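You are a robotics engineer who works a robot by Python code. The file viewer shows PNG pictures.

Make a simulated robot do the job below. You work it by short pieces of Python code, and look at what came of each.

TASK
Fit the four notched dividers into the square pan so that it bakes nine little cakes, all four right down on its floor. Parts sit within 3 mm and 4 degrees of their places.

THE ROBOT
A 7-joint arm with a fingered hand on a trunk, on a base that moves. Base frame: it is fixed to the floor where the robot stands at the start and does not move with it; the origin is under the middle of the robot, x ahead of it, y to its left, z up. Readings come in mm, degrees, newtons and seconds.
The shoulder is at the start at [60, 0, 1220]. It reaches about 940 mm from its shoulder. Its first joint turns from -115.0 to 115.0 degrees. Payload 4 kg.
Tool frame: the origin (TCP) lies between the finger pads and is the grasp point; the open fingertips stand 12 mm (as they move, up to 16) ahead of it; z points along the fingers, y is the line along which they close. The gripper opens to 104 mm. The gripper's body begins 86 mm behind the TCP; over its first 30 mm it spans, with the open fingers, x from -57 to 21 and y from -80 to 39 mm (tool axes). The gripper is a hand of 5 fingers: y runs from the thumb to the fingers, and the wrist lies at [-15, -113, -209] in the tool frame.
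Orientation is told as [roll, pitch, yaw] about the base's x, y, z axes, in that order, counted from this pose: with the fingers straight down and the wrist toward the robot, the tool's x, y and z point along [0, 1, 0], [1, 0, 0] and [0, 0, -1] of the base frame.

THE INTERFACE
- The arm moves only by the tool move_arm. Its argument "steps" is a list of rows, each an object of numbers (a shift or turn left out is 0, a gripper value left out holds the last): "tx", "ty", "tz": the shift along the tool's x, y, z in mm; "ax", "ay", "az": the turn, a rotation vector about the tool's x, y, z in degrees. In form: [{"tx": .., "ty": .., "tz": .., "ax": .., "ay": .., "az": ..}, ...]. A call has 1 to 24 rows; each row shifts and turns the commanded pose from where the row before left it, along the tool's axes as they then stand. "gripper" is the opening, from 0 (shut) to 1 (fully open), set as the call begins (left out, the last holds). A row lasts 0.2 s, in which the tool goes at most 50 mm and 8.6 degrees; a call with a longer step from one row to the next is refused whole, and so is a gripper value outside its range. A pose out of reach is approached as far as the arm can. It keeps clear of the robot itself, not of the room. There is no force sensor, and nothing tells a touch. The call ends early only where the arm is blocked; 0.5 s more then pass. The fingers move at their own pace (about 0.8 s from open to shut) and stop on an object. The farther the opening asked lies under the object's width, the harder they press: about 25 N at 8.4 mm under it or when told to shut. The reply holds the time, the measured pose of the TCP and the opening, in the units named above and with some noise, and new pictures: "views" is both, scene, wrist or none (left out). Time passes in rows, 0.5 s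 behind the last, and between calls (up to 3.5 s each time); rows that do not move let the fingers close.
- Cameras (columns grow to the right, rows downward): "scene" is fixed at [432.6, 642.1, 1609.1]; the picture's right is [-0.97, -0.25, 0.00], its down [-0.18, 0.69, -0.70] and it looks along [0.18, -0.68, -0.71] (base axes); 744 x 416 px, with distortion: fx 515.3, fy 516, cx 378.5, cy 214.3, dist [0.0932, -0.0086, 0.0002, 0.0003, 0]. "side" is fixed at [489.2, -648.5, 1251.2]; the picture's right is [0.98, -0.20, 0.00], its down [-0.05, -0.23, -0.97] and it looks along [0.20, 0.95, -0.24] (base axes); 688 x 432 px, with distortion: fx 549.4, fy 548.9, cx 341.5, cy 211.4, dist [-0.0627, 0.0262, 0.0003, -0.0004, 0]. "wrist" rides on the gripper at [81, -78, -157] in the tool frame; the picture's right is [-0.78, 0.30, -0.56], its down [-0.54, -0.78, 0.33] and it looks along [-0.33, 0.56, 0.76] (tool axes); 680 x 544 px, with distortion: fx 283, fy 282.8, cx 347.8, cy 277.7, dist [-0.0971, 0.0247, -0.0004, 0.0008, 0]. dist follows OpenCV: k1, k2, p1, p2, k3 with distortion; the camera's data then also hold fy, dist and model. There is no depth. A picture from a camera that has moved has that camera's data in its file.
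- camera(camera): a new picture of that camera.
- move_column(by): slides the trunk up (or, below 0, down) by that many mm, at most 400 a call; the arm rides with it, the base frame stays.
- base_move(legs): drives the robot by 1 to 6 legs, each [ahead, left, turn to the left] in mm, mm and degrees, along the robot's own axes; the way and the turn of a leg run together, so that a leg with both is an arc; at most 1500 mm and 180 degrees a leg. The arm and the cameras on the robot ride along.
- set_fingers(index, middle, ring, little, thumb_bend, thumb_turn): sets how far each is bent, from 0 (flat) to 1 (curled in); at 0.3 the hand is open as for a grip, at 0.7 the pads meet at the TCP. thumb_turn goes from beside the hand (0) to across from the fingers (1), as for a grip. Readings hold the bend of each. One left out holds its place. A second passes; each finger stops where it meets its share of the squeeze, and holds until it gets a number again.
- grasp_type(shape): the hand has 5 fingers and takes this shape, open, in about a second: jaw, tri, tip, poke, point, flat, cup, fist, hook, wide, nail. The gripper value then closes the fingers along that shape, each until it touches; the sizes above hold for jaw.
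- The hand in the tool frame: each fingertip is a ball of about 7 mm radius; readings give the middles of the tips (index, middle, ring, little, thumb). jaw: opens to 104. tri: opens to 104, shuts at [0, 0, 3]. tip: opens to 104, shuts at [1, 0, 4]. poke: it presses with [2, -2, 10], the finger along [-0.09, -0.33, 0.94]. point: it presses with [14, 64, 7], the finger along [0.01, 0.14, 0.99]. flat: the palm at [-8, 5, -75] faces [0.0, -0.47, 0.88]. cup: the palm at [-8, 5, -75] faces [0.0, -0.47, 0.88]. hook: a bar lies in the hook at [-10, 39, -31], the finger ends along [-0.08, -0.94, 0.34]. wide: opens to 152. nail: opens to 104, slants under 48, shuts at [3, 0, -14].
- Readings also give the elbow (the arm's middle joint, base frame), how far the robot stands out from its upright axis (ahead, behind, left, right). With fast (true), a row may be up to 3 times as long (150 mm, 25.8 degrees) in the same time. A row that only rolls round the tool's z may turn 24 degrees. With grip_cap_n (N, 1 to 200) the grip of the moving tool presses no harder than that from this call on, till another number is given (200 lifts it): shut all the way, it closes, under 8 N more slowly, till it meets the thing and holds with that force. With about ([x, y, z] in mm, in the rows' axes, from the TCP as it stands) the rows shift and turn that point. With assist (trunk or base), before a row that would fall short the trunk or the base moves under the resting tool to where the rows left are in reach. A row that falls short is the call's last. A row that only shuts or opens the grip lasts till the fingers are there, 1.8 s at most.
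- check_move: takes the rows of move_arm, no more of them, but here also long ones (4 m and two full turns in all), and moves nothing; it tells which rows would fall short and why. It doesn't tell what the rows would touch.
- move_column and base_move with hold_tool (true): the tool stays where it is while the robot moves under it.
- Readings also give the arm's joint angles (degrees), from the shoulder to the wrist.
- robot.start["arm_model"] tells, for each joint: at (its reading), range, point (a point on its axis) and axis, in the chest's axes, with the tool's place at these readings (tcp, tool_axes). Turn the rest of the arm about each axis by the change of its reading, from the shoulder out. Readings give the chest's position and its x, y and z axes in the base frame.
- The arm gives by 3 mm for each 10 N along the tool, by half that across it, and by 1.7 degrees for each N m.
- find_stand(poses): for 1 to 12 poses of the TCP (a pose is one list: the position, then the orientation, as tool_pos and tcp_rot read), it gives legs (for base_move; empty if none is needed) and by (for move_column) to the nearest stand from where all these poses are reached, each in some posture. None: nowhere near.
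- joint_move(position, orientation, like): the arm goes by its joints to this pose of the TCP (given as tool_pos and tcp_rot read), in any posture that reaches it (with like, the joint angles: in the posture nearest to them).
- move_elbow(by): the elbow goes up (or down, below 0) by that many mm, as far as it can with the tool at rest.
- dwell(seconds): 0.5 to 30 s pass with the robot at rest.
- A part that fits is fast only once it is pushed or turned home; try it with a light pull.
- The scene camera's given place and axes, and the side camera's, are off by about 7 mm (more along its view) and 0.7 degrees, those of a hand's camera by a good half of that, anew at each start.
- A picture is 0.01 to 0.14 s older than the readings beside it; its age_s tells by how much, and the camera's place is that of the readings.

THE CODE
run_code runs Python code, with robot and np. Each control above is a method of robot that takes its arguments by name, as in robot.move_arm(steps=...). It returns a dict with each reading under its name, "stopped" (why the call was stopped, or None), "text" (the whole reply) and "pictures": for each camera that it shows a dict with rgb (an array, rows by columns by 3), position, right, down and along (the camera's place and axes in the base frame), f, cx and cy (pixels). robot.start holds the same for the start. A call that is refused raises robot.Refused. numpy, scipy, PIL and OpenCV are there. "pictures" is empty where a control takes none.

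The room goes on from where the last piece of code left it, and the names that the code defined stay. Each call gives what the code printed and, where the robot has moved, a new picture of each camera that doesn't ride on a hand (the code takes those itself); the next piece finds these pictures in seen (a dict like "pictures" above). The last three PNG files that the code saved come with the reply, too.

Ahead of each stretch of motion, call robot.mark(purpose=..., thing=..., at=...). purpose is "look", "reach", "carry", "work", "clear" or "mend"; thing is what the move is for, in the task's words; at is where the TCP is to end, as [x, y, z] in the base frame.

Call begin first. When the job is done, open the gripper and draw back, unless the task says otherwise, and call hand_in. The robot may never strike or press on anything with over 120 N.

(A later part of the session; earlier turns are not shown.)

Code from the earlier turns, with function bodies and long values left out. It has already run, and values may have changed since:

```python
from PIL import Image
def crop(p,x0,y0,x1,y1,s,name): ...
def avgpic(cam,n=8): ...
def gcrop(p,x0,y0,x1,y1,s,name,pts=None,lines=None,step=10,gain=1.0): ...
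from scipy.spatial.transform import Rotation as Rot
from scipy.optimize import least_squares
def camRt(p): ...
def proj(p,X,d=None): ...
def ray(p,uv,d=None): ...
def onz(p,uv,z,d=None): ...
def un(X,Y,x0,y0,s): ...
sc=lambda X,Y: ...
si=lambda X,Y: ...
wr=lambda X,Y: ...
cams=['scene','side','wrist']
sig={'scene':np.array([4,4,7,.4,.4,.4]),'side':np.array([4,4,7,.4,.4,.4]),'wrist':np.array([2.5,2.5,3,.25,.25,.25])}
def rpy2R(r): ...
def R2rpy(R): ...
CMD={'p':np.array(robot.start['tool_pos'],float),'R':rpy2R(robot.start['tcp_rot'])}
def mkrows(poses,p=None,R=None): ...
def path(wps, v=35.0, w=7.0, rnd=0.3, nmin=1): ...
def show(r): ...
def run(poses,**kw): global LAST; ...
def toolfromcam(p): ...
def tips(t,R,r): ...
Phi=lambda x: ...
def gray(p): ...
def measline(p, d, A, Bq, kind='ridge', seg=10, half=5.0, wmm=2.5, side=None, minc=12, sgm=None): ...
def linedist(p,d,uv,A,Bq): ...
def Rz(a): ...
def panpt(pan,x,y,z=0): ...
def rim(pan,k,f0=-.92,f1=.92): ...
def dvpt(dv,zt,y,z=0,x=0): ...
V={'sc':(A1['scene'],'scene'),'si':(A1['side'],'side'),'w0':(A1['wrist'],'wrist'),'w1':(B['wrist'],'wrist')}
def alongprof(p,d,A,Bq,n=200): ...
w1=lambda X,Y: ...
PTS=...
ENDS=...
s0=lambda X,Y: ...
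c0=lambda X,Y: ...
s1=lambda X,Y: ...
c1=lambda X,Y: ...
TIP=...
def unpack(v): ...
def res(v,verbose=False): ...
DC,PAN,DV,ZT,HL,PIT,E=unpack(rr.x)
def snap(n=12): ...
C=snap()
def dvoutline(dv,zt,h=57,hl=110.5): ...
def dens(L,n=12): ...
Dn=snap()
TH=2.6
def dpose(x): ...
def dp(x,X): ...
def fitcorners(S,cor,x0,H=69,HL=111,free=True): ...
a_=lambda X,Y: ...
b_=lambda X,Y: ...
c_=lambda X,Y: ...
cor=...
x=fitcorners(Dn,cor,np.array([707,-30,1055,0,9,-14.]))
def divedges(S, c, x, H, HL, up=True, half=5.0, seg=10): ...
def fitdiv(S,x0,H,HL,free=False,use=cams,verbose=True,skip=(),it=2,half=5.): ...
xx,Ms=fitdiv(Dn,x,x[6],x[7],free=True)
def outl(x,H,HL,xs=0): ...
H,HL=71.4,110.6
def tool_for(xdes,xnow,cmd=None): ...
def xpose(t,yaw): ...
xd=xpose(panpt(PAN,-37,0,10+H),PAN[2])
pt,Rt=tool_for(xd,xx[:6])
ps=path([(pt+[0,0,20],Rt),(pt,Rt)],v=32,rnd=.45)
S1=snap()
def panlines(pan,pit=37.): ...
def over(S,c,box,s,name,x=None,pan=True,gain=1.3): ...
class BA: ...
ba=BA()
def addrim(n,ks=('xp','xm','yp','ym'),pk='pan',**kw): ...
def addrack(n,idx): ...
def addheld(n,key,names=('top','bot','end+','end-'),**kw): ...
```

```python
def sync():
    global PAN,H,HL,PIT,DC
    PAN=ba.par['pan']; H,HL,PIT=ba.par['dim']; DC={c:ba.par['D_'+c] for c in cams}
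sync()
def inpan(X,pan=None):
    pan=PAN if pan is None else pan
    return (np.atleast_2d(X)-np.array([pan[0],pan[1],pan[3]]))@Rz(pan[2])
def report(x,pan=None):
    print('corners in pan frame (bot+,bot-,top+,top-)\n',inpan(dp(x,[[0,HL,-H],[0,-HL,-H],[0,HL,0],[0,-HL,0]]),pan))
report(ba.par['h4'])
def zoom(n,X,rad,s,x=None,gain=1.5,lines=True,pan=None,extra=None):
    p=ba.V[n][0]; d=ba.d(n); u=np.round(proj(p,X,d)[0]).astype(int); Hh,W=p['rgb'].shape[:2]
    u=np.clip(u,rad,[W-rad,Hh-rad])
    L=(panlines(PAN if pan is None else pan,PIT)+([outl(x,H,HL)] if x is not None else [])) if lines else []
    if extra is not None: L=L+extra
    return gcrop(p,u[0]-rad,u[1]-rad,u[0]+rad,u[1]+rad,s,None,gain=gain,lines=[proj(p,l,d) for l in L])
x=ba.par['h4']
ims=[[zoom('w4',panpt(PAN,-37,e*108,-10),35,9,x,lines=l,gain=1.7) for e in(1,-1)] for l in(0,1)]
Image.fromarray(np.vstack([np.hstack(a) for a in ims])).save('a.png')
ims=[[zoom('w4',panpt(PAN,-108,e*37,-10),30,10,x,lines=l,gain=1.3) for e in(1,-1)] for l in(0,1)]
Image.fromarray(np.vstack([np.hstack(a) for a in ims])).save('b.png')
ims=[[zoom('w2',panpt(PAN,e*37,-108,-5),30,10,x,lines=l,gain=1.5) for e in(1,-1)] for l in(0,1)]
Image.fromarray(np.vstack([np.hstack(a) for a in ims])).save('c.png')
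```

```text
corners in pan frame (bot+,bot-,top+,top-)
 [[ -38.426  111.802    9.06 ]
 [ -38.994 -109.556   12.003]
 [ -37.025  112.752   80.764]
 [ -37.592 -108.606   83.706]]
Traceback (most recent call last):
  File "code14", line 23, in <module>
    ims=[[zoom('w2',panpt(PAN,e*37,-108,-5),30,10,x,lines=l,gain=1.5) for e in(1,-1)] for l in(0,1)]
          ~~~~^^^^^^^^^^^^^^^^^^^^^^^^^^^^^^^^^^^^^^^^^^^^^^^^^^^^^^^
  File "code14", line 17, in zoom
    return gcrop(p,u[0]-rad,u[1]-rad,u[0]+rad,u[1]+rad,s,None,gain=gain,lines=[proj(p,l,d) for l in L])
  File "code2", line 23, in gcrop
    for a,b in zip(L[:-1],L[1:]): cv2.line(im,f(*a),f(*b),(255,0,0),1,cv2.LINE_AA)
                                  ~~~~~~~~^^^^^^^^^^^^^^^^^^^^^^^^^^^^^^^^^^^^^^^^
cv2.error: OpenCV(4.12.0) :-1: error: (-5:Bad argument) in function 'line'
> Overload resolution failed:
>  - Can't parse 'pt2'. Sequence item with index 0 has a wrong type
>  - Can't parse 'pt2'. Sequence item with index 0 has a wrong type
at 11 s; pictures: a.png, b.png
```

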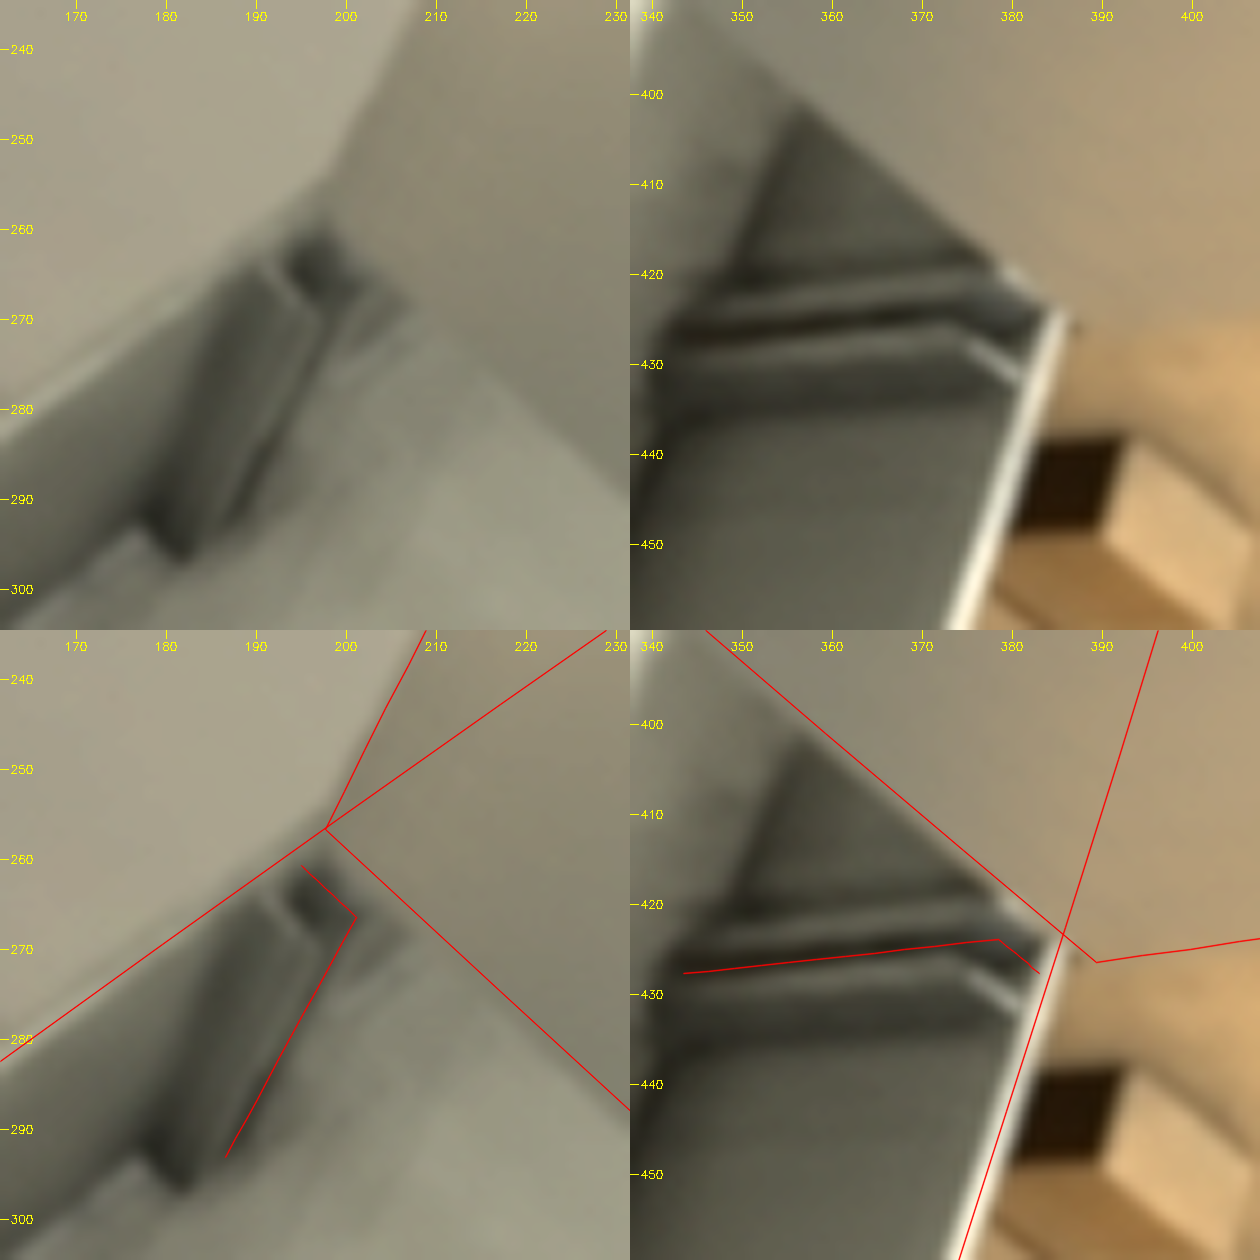

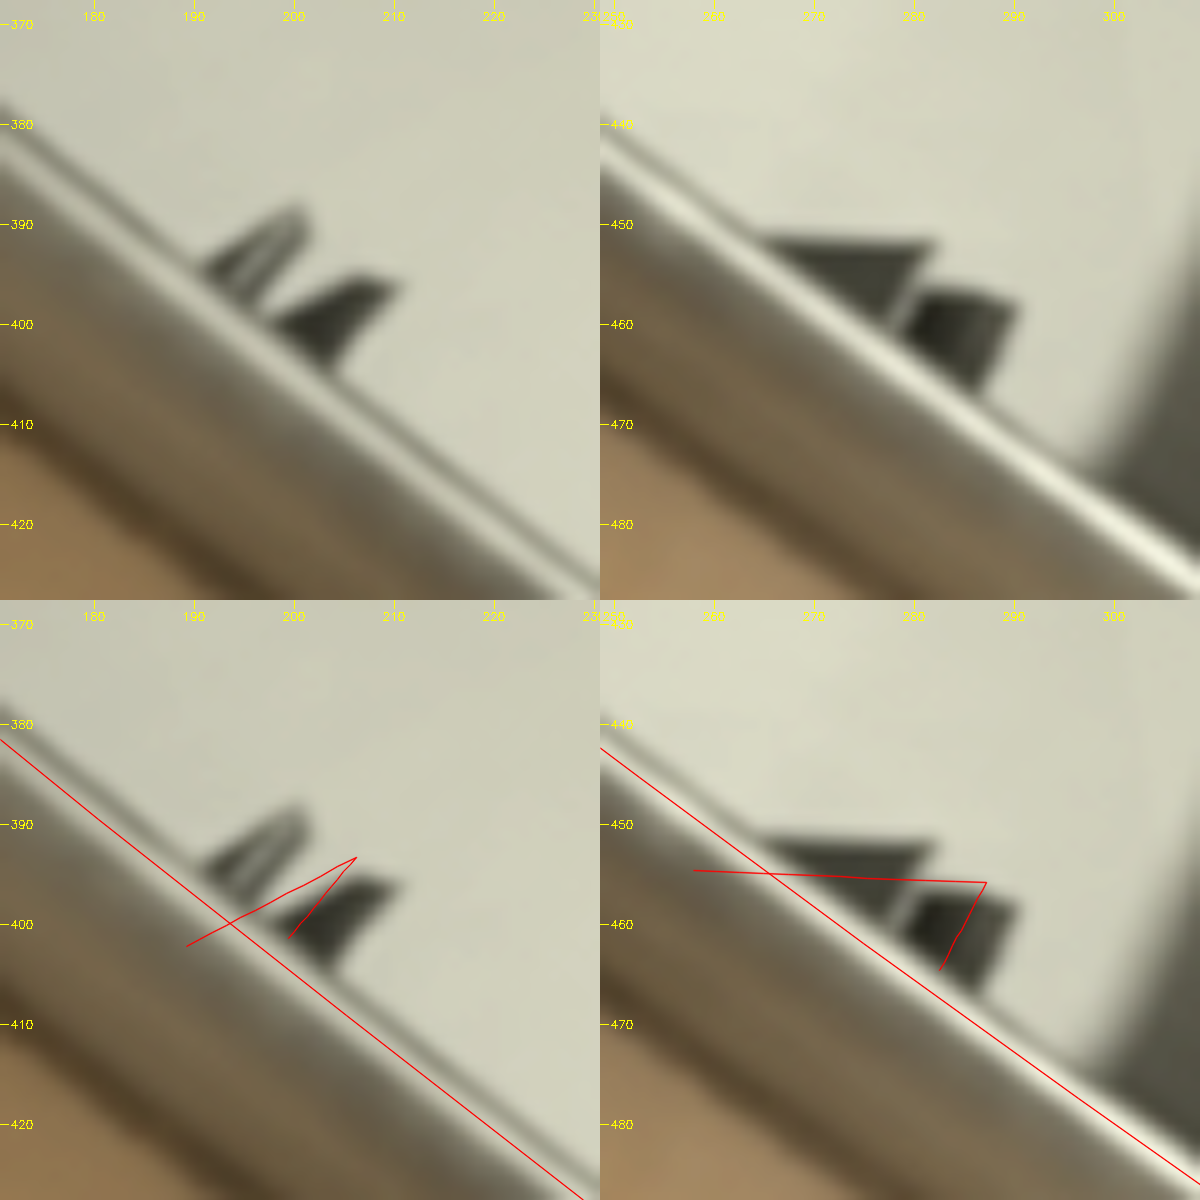

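```python
_proj=proj
def proj(p,X,d=None): return np.clip(_proj(p,X,d),-5000,5000)
def onpanplane(n,uv,axis,val,pan=None):
    pan=PAN if pan is None else pan
    t,v=ray(ba.V[n][0],uv,ba.d(n)); t=inpan(t,pan)[0]; v=v@Rz(pan[2]); return t+v*((val-t[axis])/v[:,axis])[:,None]
print(onpanplane('w1',[un(768,850,10,30,6),un(295,542,10,30,6)],0,106))
print(onpanplane('w4',[(341.5,427)],1,-106))
print(onpanplane('si',[un(372,346,275,222,8),un(684,328,275,222,8)],1,106))
print(onpanplane('si',[un(250,782,275,222,8)],1,-115))
x4=ba.par['h4']
def goal(off,zb,cross=False,pan=None):
    pan=PAN if pan is None else pan
    return xpose(panpt(pan,0,off,zb+H),pan[2]+90) if cross else xpose(panpt(pan,off,0,zb+H),pan[2])
cm=S1['cmd']
p1,R1=tool_for(goal(-PIT,5),x4,cm); p2,R2=tool_for(goal(-PIT,-16),x4,cm)
print(p1,p2,R2rpy(R1))
ps=[((CMD['p']+p1)/2,R1),(p1,R1)]+[(p1+(p2-p1)*k/4,R1) for k in range(1,5)]
robot.mark(purpose='carry',thing='first notch-up divider',at=(p2-[0,0,40]).tolist())
r=run(ps)
S2=snap()
def measure(S,tag,x0,use=('w','sc','si'),newpan=False,vb=True):
    key='h'+tag; ba.add(key,x0,[5]*6); fr=[key,'E_w'+tag]
    for c,k in(('wrist','w'),('scene','sc'),('side','si')): ba.view(k+tag,S[c],c)
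    pk='pan'
    for it in range(2):
        addrim('w'+tag,half=6 if it==0 else 5)
        for k in use: addheld(k+tag,key,half=6 if it==0 else 4)
        ba.solve(fr)
    if vb: ba.res(ba.par,lambda n,name:n in('w'+tag,'sc'+tag,'si'+tag))
    print(ba.par[key],ba.sd[key],'E',ba.par['E_w'+tag]); report(ba.par[key]); return ba.par[key]
def views(tag,x=None,name='a.png'):
    n='w'+tag
    L=panlines(PAN,PIT)+([outl(x,H,HL)] if x is not None else [])
    gcrop(ba.V[n][0],90,130,490,500,3,'a.png',gain=1.4,step=20,lines=[proj(ba.V[n][0],l,ba.d(n)) for l in L[:1]+L[9:]])
    gcrop(ba.V['si'+tag][0],270,180,450,330,7,'b.png',gain=1.3,step=20,lines=[proj(ba.V['si'+tag][0],l,ba.d('si'+tag)) for l in L[:1]+L[9:]])
    gcrop(ba.V['sc'+tag][0],175,190,395,400,5,'c.png',gain=1.2,step=20,lines=[proj(ba.V['sc'+tag][0],l,ba.d('sc'+tag)) for l in L[:1]+L[9:]])
x5=measure(S2,'5',goal(-PIT,-16)); views('5',x5)
```

```text
[[106.    -36.756 -56.33 ]
 [106.     38.427 -57.703]]
[[ -36.376 -106.     -58.933]]
[[-38.083 106.    -56.455]
 [ 37.263 106.    -56.703]]
[[ -91.433 -115.     -61.882]]
[ 651.634  217.176 1018.423] [651.634 217.176 997.423] [ -1.205 -10.462  11.521]
{'stopped': None, 'clock': 13.1, 'tool_pos': [649.1, 220.0, 998.4], 'tcp_rot': [-1.3, -10.4, 11.8], 'width': 0.0, 'bend': [0.69, 0.71, 0.71, 0.72, 0.7, 1.0], 'fingertips': [[6.5, 5.7, 4.9], [-7.5, 3.3, 4.1], [-26.5, 1.3, 0.5], [-41.8, 0.1, -12.9], [2.2, -6.5, 2.1]], 'joint angles': [-32.4, 48.3, -14.6, 93.7, 12.7, -7.4, 2.0], 'chest position': [2.3, 2.8, 1220.8]}
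 cmd [651.634 217.176 997.423] [ -1.205 -10.462  11.521]
tool from cam [650.851 221.38  999.979] [ -1.262 -10.524  11.588]
cost 139.65846879505034 878
cost 133.4677407741364 887
w5 rimxp 12 med -0.02 mad 0.12
w5 rimxm 19 med 0.09 mad 0.04
w5 rimyp 14 med -0.02 mad 0.16
w5 rimym 7 med 0.06 mad 0.03
w5 h5top 2 med -0.18 mad 0.16
w5 h5bot 10 med 0.02 mad 0.06
w5 h5end+ 3 med 0.05 mad 0.16
w5 h5end- 2 med -0.00 mad 0.05
sc5 h5top 2 med 0.88 mad 0.67
sc5 h5bot 6 med 0.09 mad 0.08
sc5 h5end+ 1 med 2.21 mad 0.00
sc5 h5end- 1 med -1.96 mad 0.00
si5 h5top 2 med 0.42 mad 0.21
si5 h5bot 3 med -0.37 mad 0.98
si5 h5end+ 2 med 0.16 mad 0.15
si5 h5end- 1 med 1.82 mad 0.00
[ 649.289  223.781 1011.256   -7.344   -1.296   -0.6  ] [0.244 0.385 0.397 0.367 0.29  0.183] E [-0.428  0.848  0.709 -0.008 -0.004  0.05 ]
corners in pan frame (bot+,bot-,top+,top-)
 [[ -38.427  105.632  -27.77 ]
 [ -33.79  -113.885    0.5  ]
 [ -40.299  114.751   43.347]
 [ -35.662 -104.766   71.617]]
at 13 s; pictures: scene, side, a.png, b.png, c.png
```

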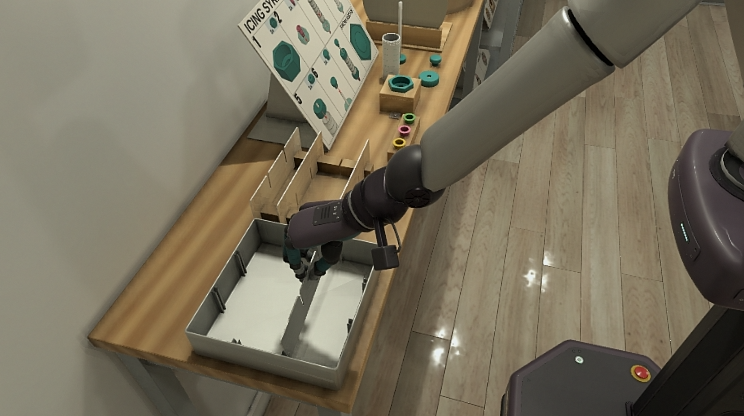

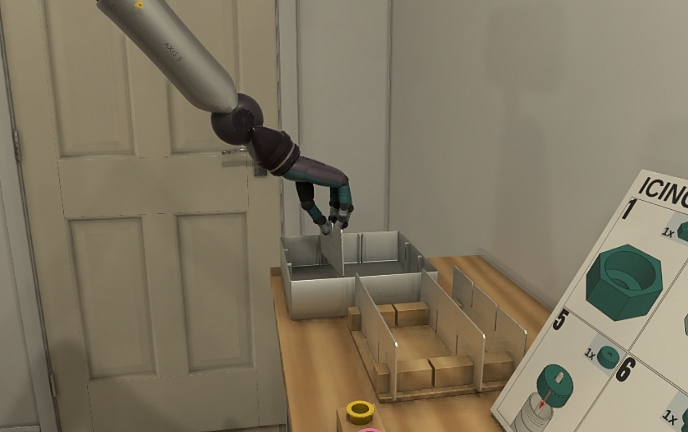

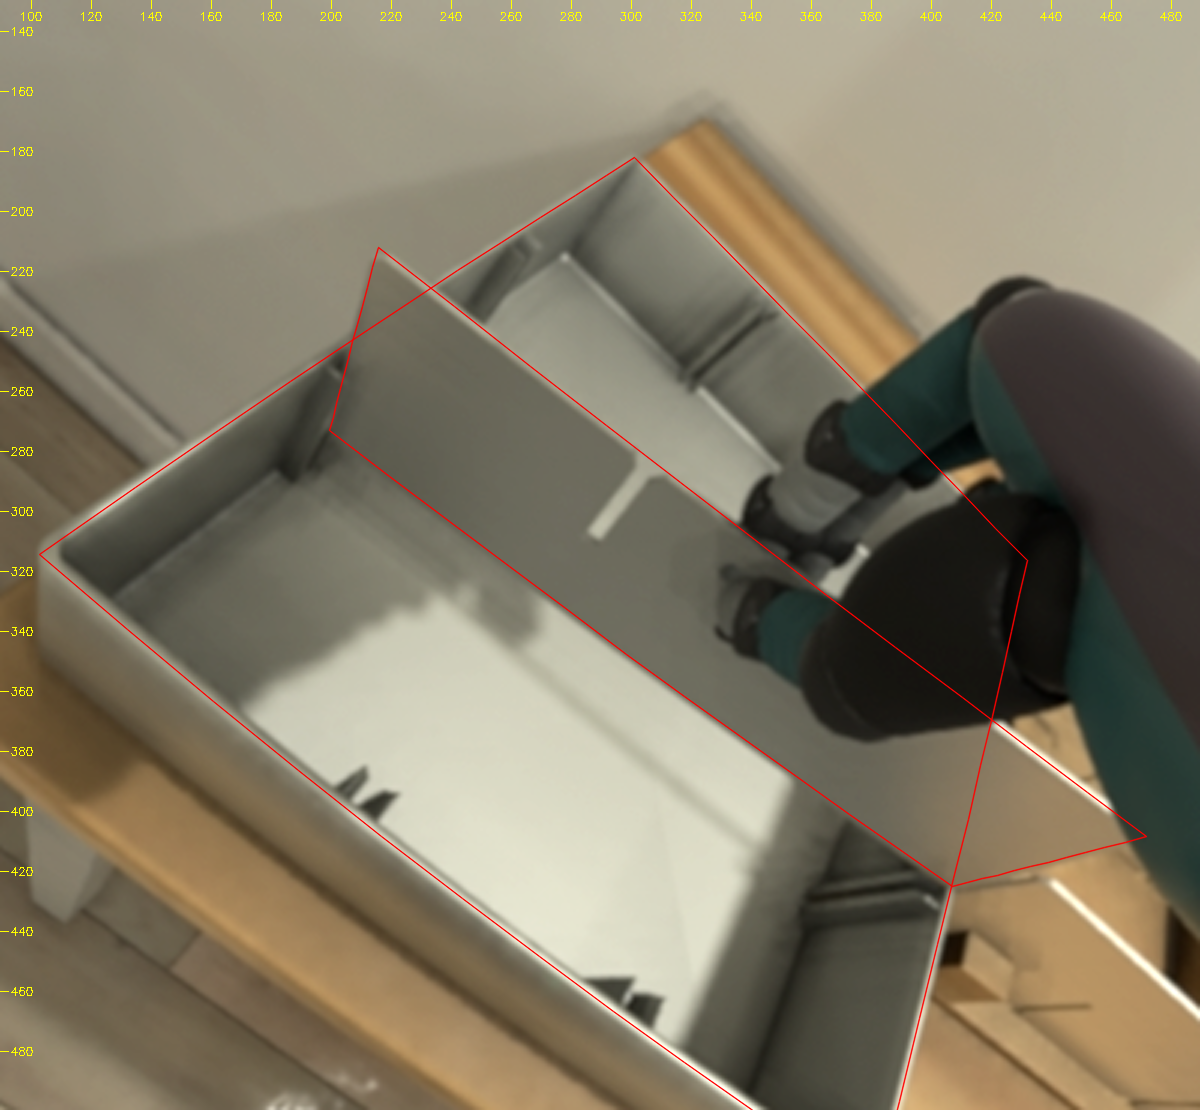

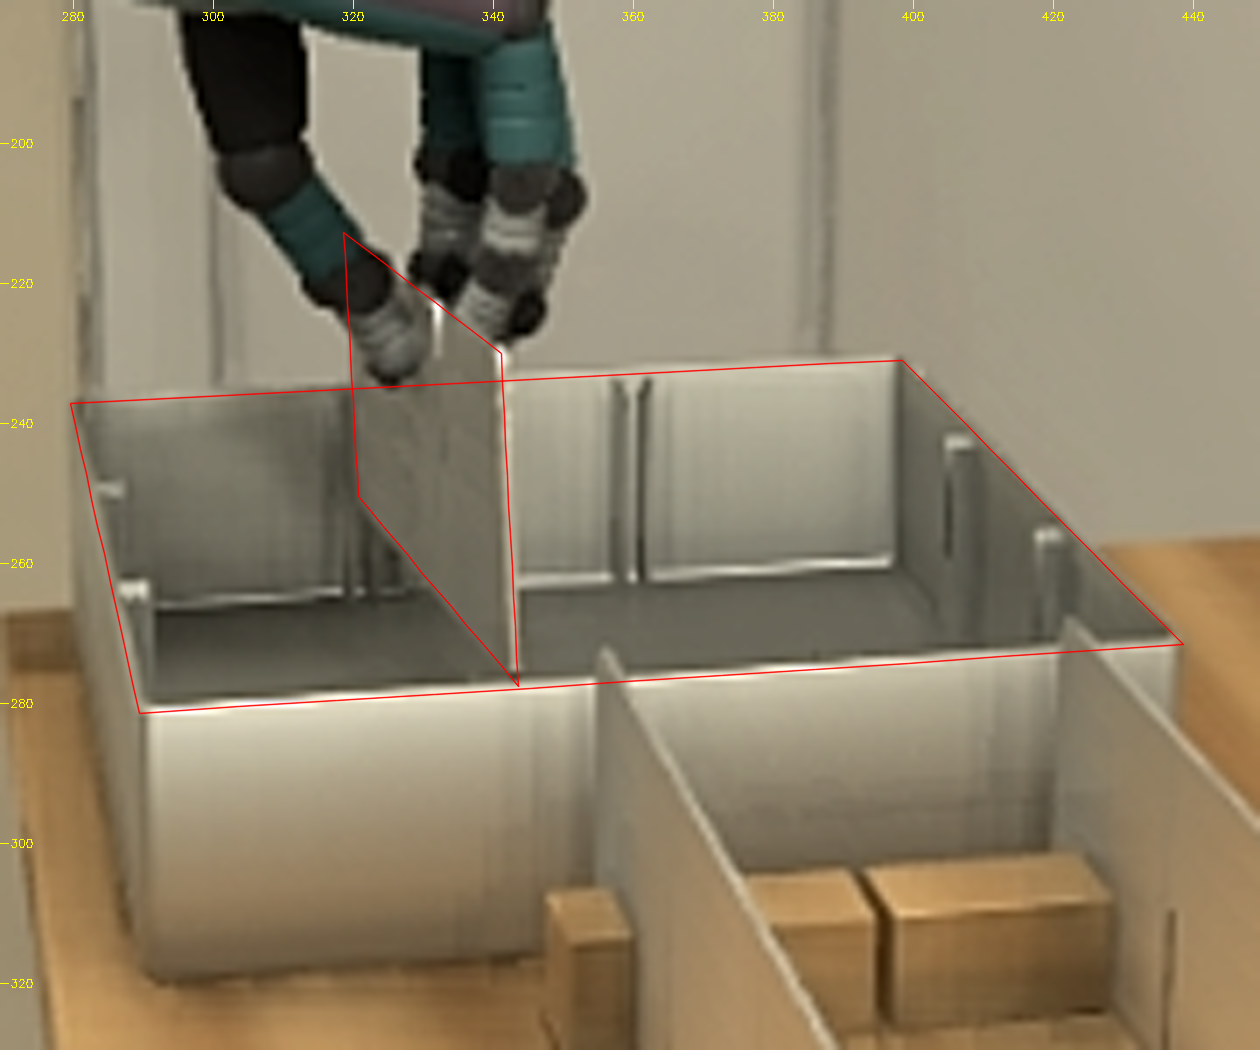

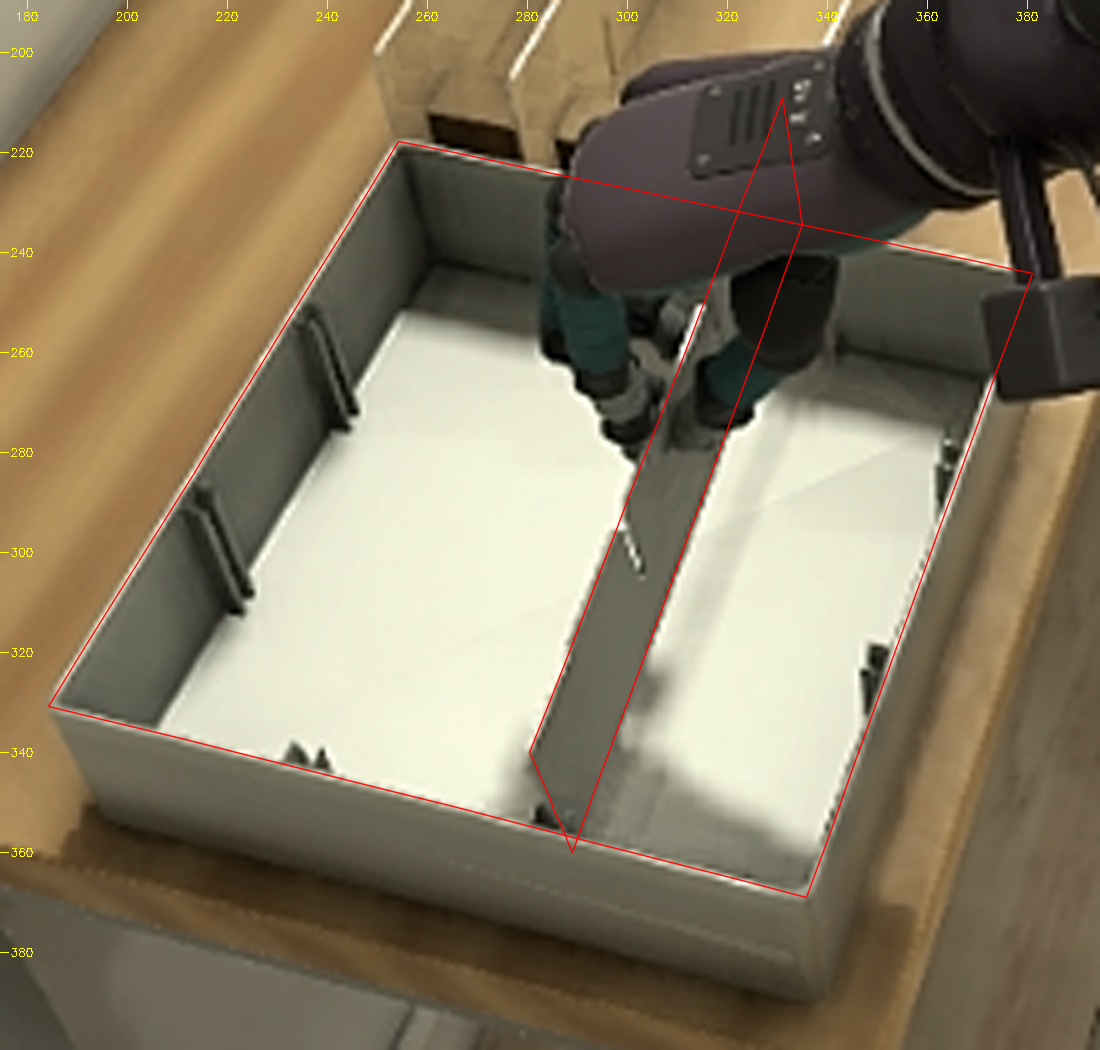

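```python
x5=measure(S2,'5',x5)
ims=[[zoom('w5',panpt(PAN,-37,e*108,-5),30,10,x5,lines=l,gain=1.7) for e in(1,-1)] for l in(0,1)]
Image.fromarray(np.vstack([np.hstack(a) for a in ims])).save('a.png')
ims=[[zoom(n,panpt(PAN,-37,-108,25),32,9,x,lines=l,gain=1.3) for n,x in(('si4',x4),('si5',x5))] for l in(0,1)]
Image.fromarray(np.vstack([np.hstack(a) for a in ims])).save('b.png')
ims=[[zoom(n,panpt(PAN,-37,100,15),25,12,x,lines=l,gain=1.2) for n,x in(('sc4',x4),('sc5',x5))] for l in(0,1)]
Image.fromarray(np.vstack([np.hstack(a) for a in ims])).save('c.png')
```

```text
cost 141.7220485572035 899
cost 116.41527685261156 898
w5 rimxp 12 med 0.01 mad 0.12
w5 rimxm 19 med 0.05 mad 0.04
w5 rimyp 14 med -0.01 mad 0.13
w5 rimym 7 med 0.04 mad 0.04
w5 h5top 10 med 0.01 mad 0.05
w5 h5bot 17 med -0.01 mad 0.15
w5 h5end+ 3 med 0.08 mad 0.80
w5 h5end- 2 med -0.01 mad 0.02
sc5 h5top 2 med 0.03 mad 0.28
sc5 h5bot 6 med 0.09 mad 0.18
si5 h5top 2 med -0.23 mad 0.47
si5 h5bot 2 med -0.06 mad 0.31
si5 h5end+ 1 med -0.13 mad 0.00
si5 h5end- 1 med 1.38 mad 0.00
[ 649.163  224.546 1011.09    -7.71    -1.319   -0.793] [0.232 0.517 0.305 0.285 0.163 0.216] E [-0.43   0.94   0.72   0.006 -0.001  0.058]
corners in pan frame (bot+,bot-,top+,top-)
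 [[ -38.167  105.852  -28.57 ]
 [ -34.302 -113.496    1.09 ]
 [ -40.065  115.427   42.487]
 [ -36.2   -103.922   72.146]]
at 13 s; pictures: a.png, b.png, c.png
```

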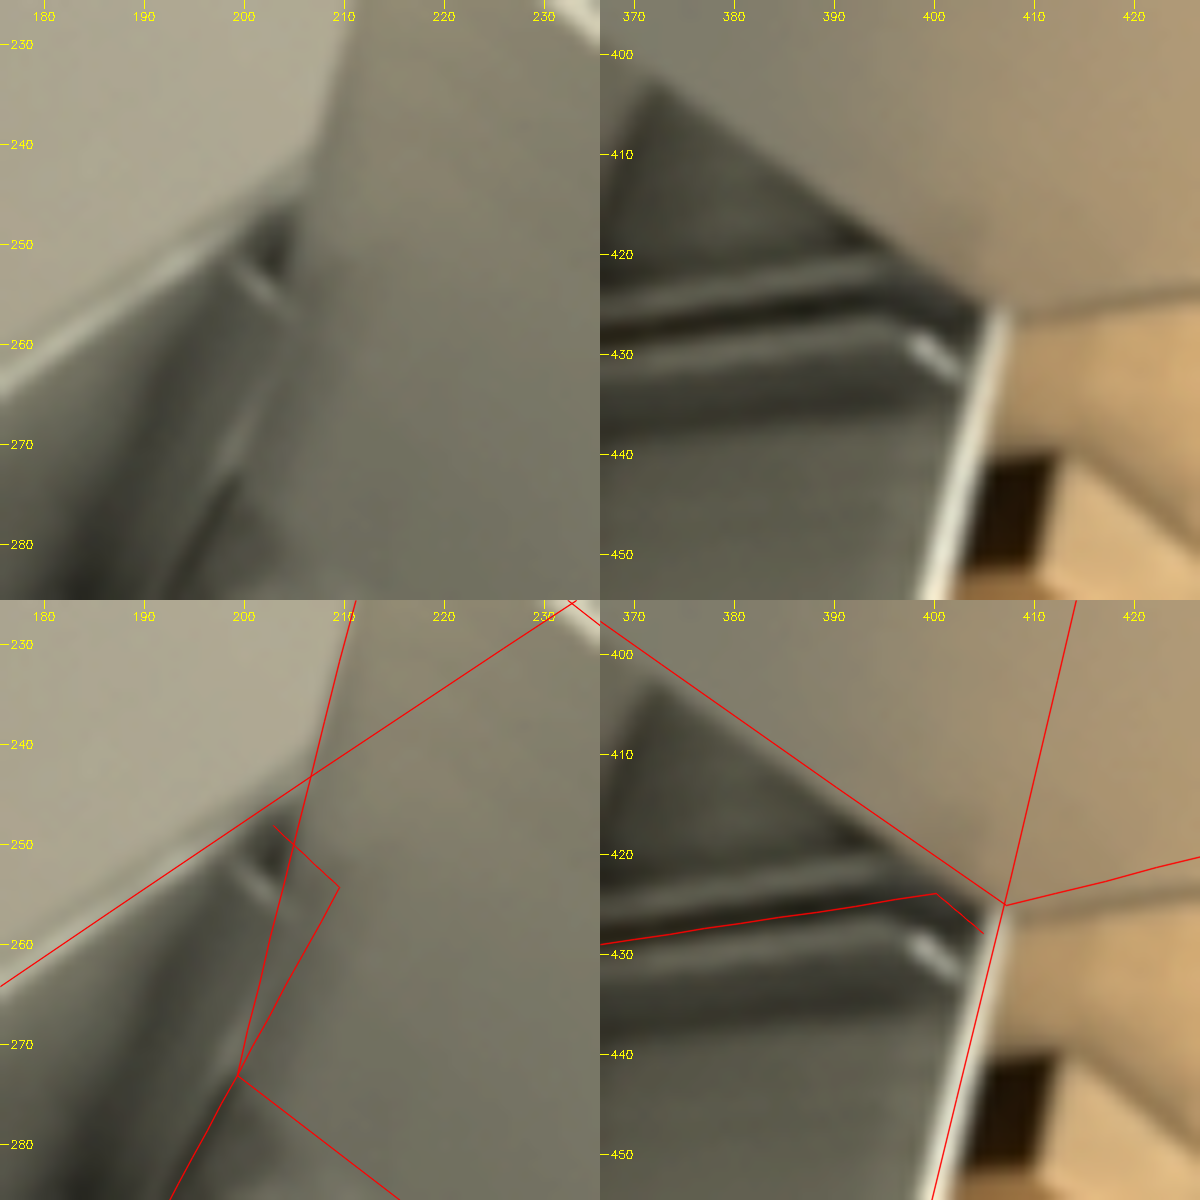

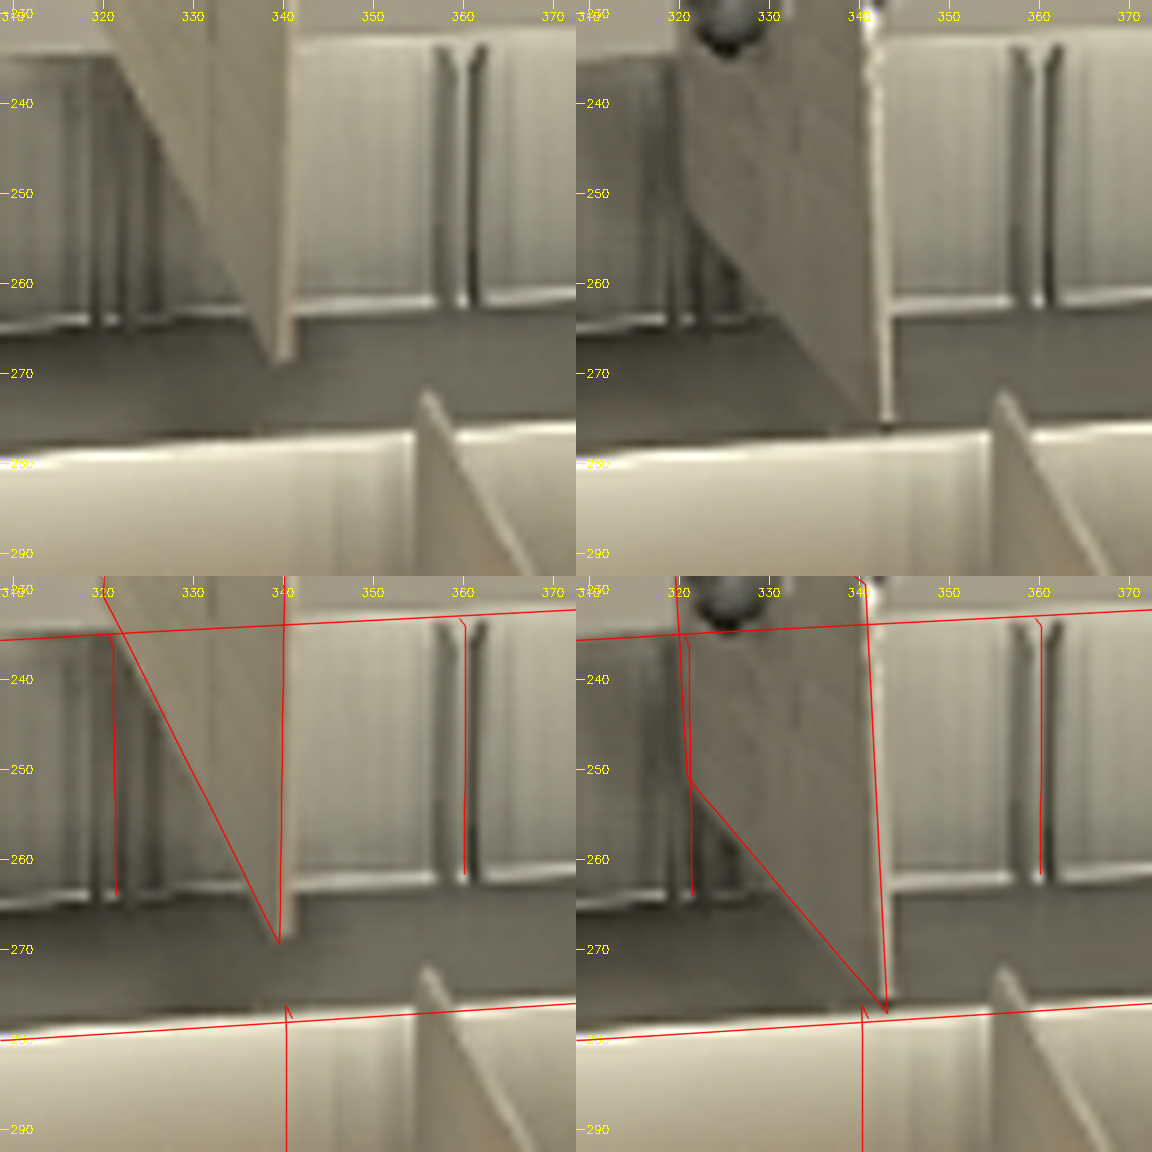

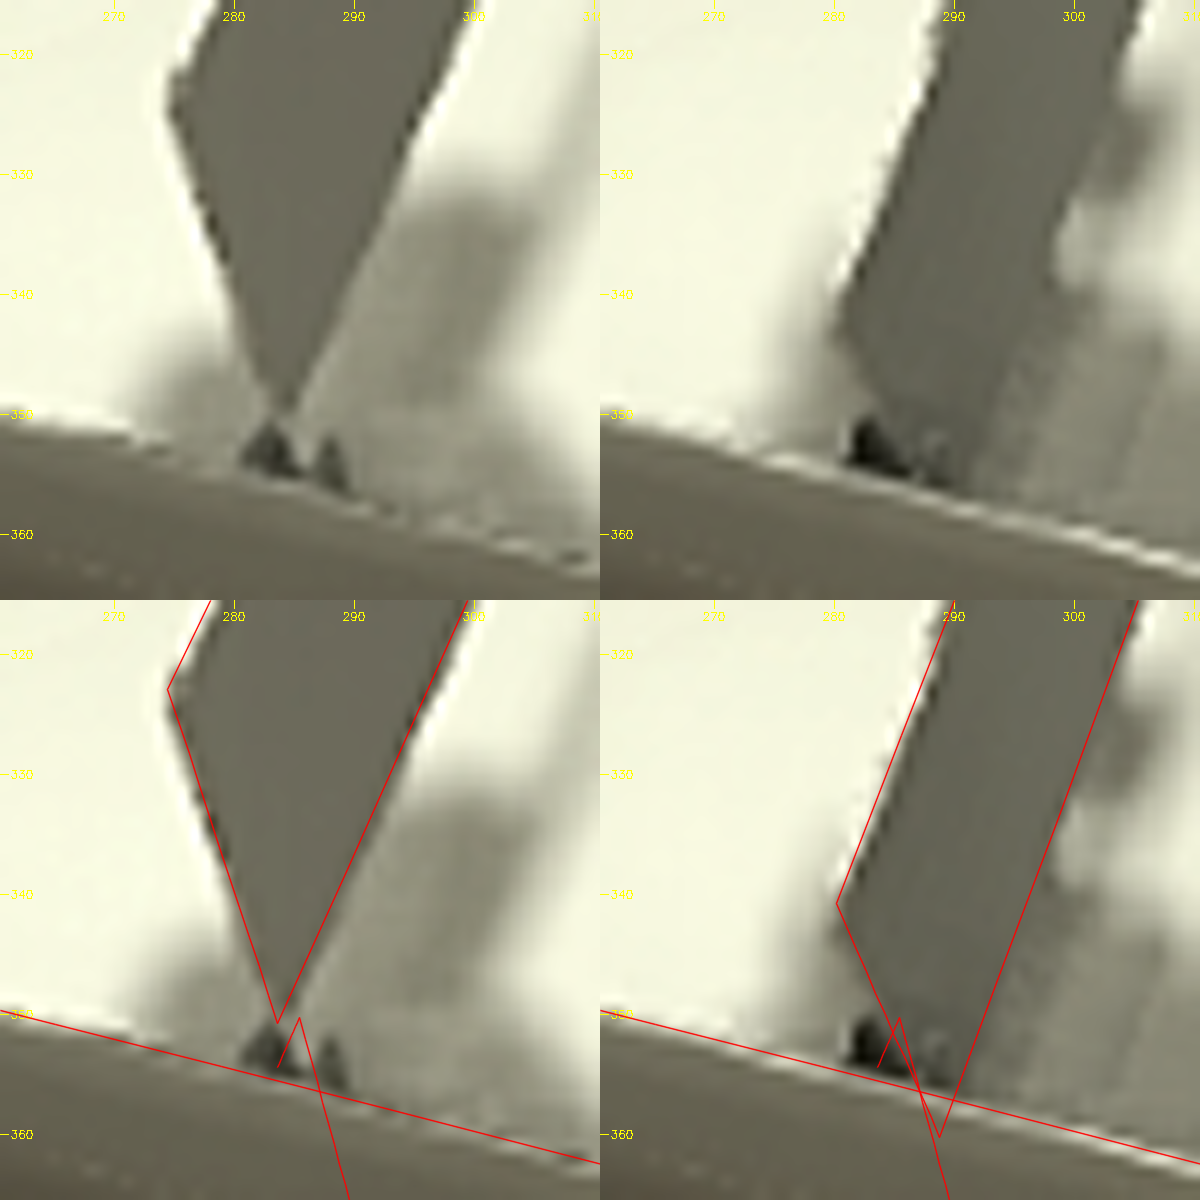

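```python
def pose_from_corner(cm_,tilt,cross=False,pan=None,sy=-1):
    # divider pose with its bottom corner (end sy) at cm_ (pan frame), tilted by 'tilt' about its normal
    pan=PAN if pan is None else pan
    R=Rz(pan[2]+(90 if cross else 0))@Rot.from_euler('x',tilt,degrees=True).as_matrix()
    t=panpt(pan,*cm_)-R@np.array([0,sy*HL,-H]); return np.r_[t,np.degrees(Rot.from_matrix(R).as_rotvec())]
xrel=x5-np.r_[0,2.7,1.4,0,0,0]
xg=pose_from_corner((-PIT,-110.2,4),-3.6); report(xg)
p1,R1=tool_for(xg,xrel); print(CMD['p'],p1,R2rpy(R1))
def lerp(a,b,f):
    return (a[0]+(b[0]-a[0])*f, Rot.from_rotvec(f*Rot.from_matrix(b[1]@a[1].T).as_rotvec()).as_matrix()@a[1])
a=(CMD['p'].copy(),CMD['R'].copy())
ps=[lerp(a,(p1,R1),f) for f in(.15,.4,.7,.9,1)]
ps[0]=(ps[0][0]+[0,1.5,1.5],ps[0][1]); ps[1]=(ps[1][0]+[0,1.5,1.5],ps[1][1]); ps[2]=(ps[2][0]+[0,.7,.7],ps[2][1])
robot.mark(purpose='mend',thing='first notch-up divider',at=p1.tolist())
r=run(ps)
S3=snap()
x6=measure(S3,'6',xg,vb=False); x6=measure(S3,'6',x6)
def ends(tag,x,off,cross=False):
    P=(lambda e,z:panpt(PAN,e*108,off,z)) if cross else (lambda e,z:panpt(PAN,off,e*108,z))
    ims=[[zoom('w'+tag,P(e,-5),30,8,x,lines=l,gain=1.7) for e in(1,-1)] for l in(0,1)]
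    Image.fromarray(np.vstack([np.hstack(a) for a in ims])).save('a.png')
    ims=[[zoom(n+tag,P(e,10),24,8,x,lines=l,gain=1.3) for n,e in(('si',-1),('si',1),('sc',-1),('sc',1))] for l in(0,1)]
    Image.fromarray(np.vstack([np.hstack(a) for a in ims])).save('b.png')
ends('6',x6,-PIT)
```

```text
corners in pan frame (bot+,bot-,top+,top-)
 [[ -37.372  110.741   -9.9  ]
 [ -37.372 -110.2      4.   ]
 [ -37.372  115.245   61.681]
 [ -37.372 -105.696   75.582]]
[651.634 217.176 997.423] [ 652.     219.725 1009.782] [ 3.159 -9.967  9.601]
{'stopped': None, 'clock': 14.7, 'tool_pos': [649.8, 219.6, 1010.7], 'tcp_rot': [3.1, -9.9, 9.7], 'width': 0.0, 'bend': [0.69, 0.71, 0.71, 0.72, 0.7, 1.0], 'fingertips': [[5.2, 5.9, 4.7], [-11.9, 2.9, 4.5], [-28.1, 1.4, 0.5], [-41.8, 0.1, -12.9], [0.1, -6.2, 2.4]], 'joint angles': [-27.0, 46.2, -8.8, 94.0, 11.3, -6.6, 3.0], 'chest position': [2.5, 2.1, 1220.8]}
 cmd [ 652.     219.725 1009.782] [ 3.159 -9.967  9.601]
tool from cam [ 650.546  220.358 1008.8  ] [ 3.243 -9.91   9.498]
cost 153.18785479049623 1009
cost 143.52321823580428 1013
[ 649.823  222.048 1021.29    -1.523   -0.239   -1.716] [0.275 0.452 0.374 0.268 0.163 0.197] E [-0.188 -0.516 -0.474  0.023  0.002 -0.038]
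corners in pan frame (bot+,bot-,top+,top-)
 [[ -37.398  112.027   -7.116]
 [ -36.713 -109.272   -1.246]
 [ -37.732  113.927   64.582]
 [ -37.047 -107.372   70.452]]
cost 152.1718369202045 1014
cost 145.69038492500493 1016
w6 rimxp 11 med 0.02 mad 0.08
w6 rimxm 18 med 0.02 mad 0.07
w6 rimyp 12 med 0.06 mad 0.15
w6 rimym 8 med -0.03 mad 0.02
w6 h6top 13 med 0.03 mad 0.05
w6 h6bot 17 med 0.18 mad 0.14
w6 h6end+ 4 med -0.01 mad 0.19
w6 h6end- 2 med 0.03 mad 0.02
sc6 h6top 4 med 0.13 mad 0.20
sc6 h6bot 7 med -0.19 mad 0.25
sc6 h6end+ 2 med -0.14 mad 0.68
si6 h6top 2 med -0.54 mad 0.07
si6 h6bot 3 med -0.07 mad 0.15
si6 h6end+ 1 med -0.32 mad 0.00
si6 h6end- 2 med 0.18 mad 0.08
[ 650.115  222.438 1020.922   -1.73    -0.116   -1.886] [0.255 0.42  0.34  0.248 0.166 0.182] E [-0.207 -0.524 -0.458  0.021  0.002 -0.043]
corners in pan frame (bot+,bot-,top+,top-)
 [[ -36.947  112.154   -7.88 ]
 [ -36.913 -109.123   -1.205]
 [ -37.127  114.316   63.811]
 [ -37.094 -106.961   70.486]]
at 15 s; pictures: scene, side, a.png, b.png
```

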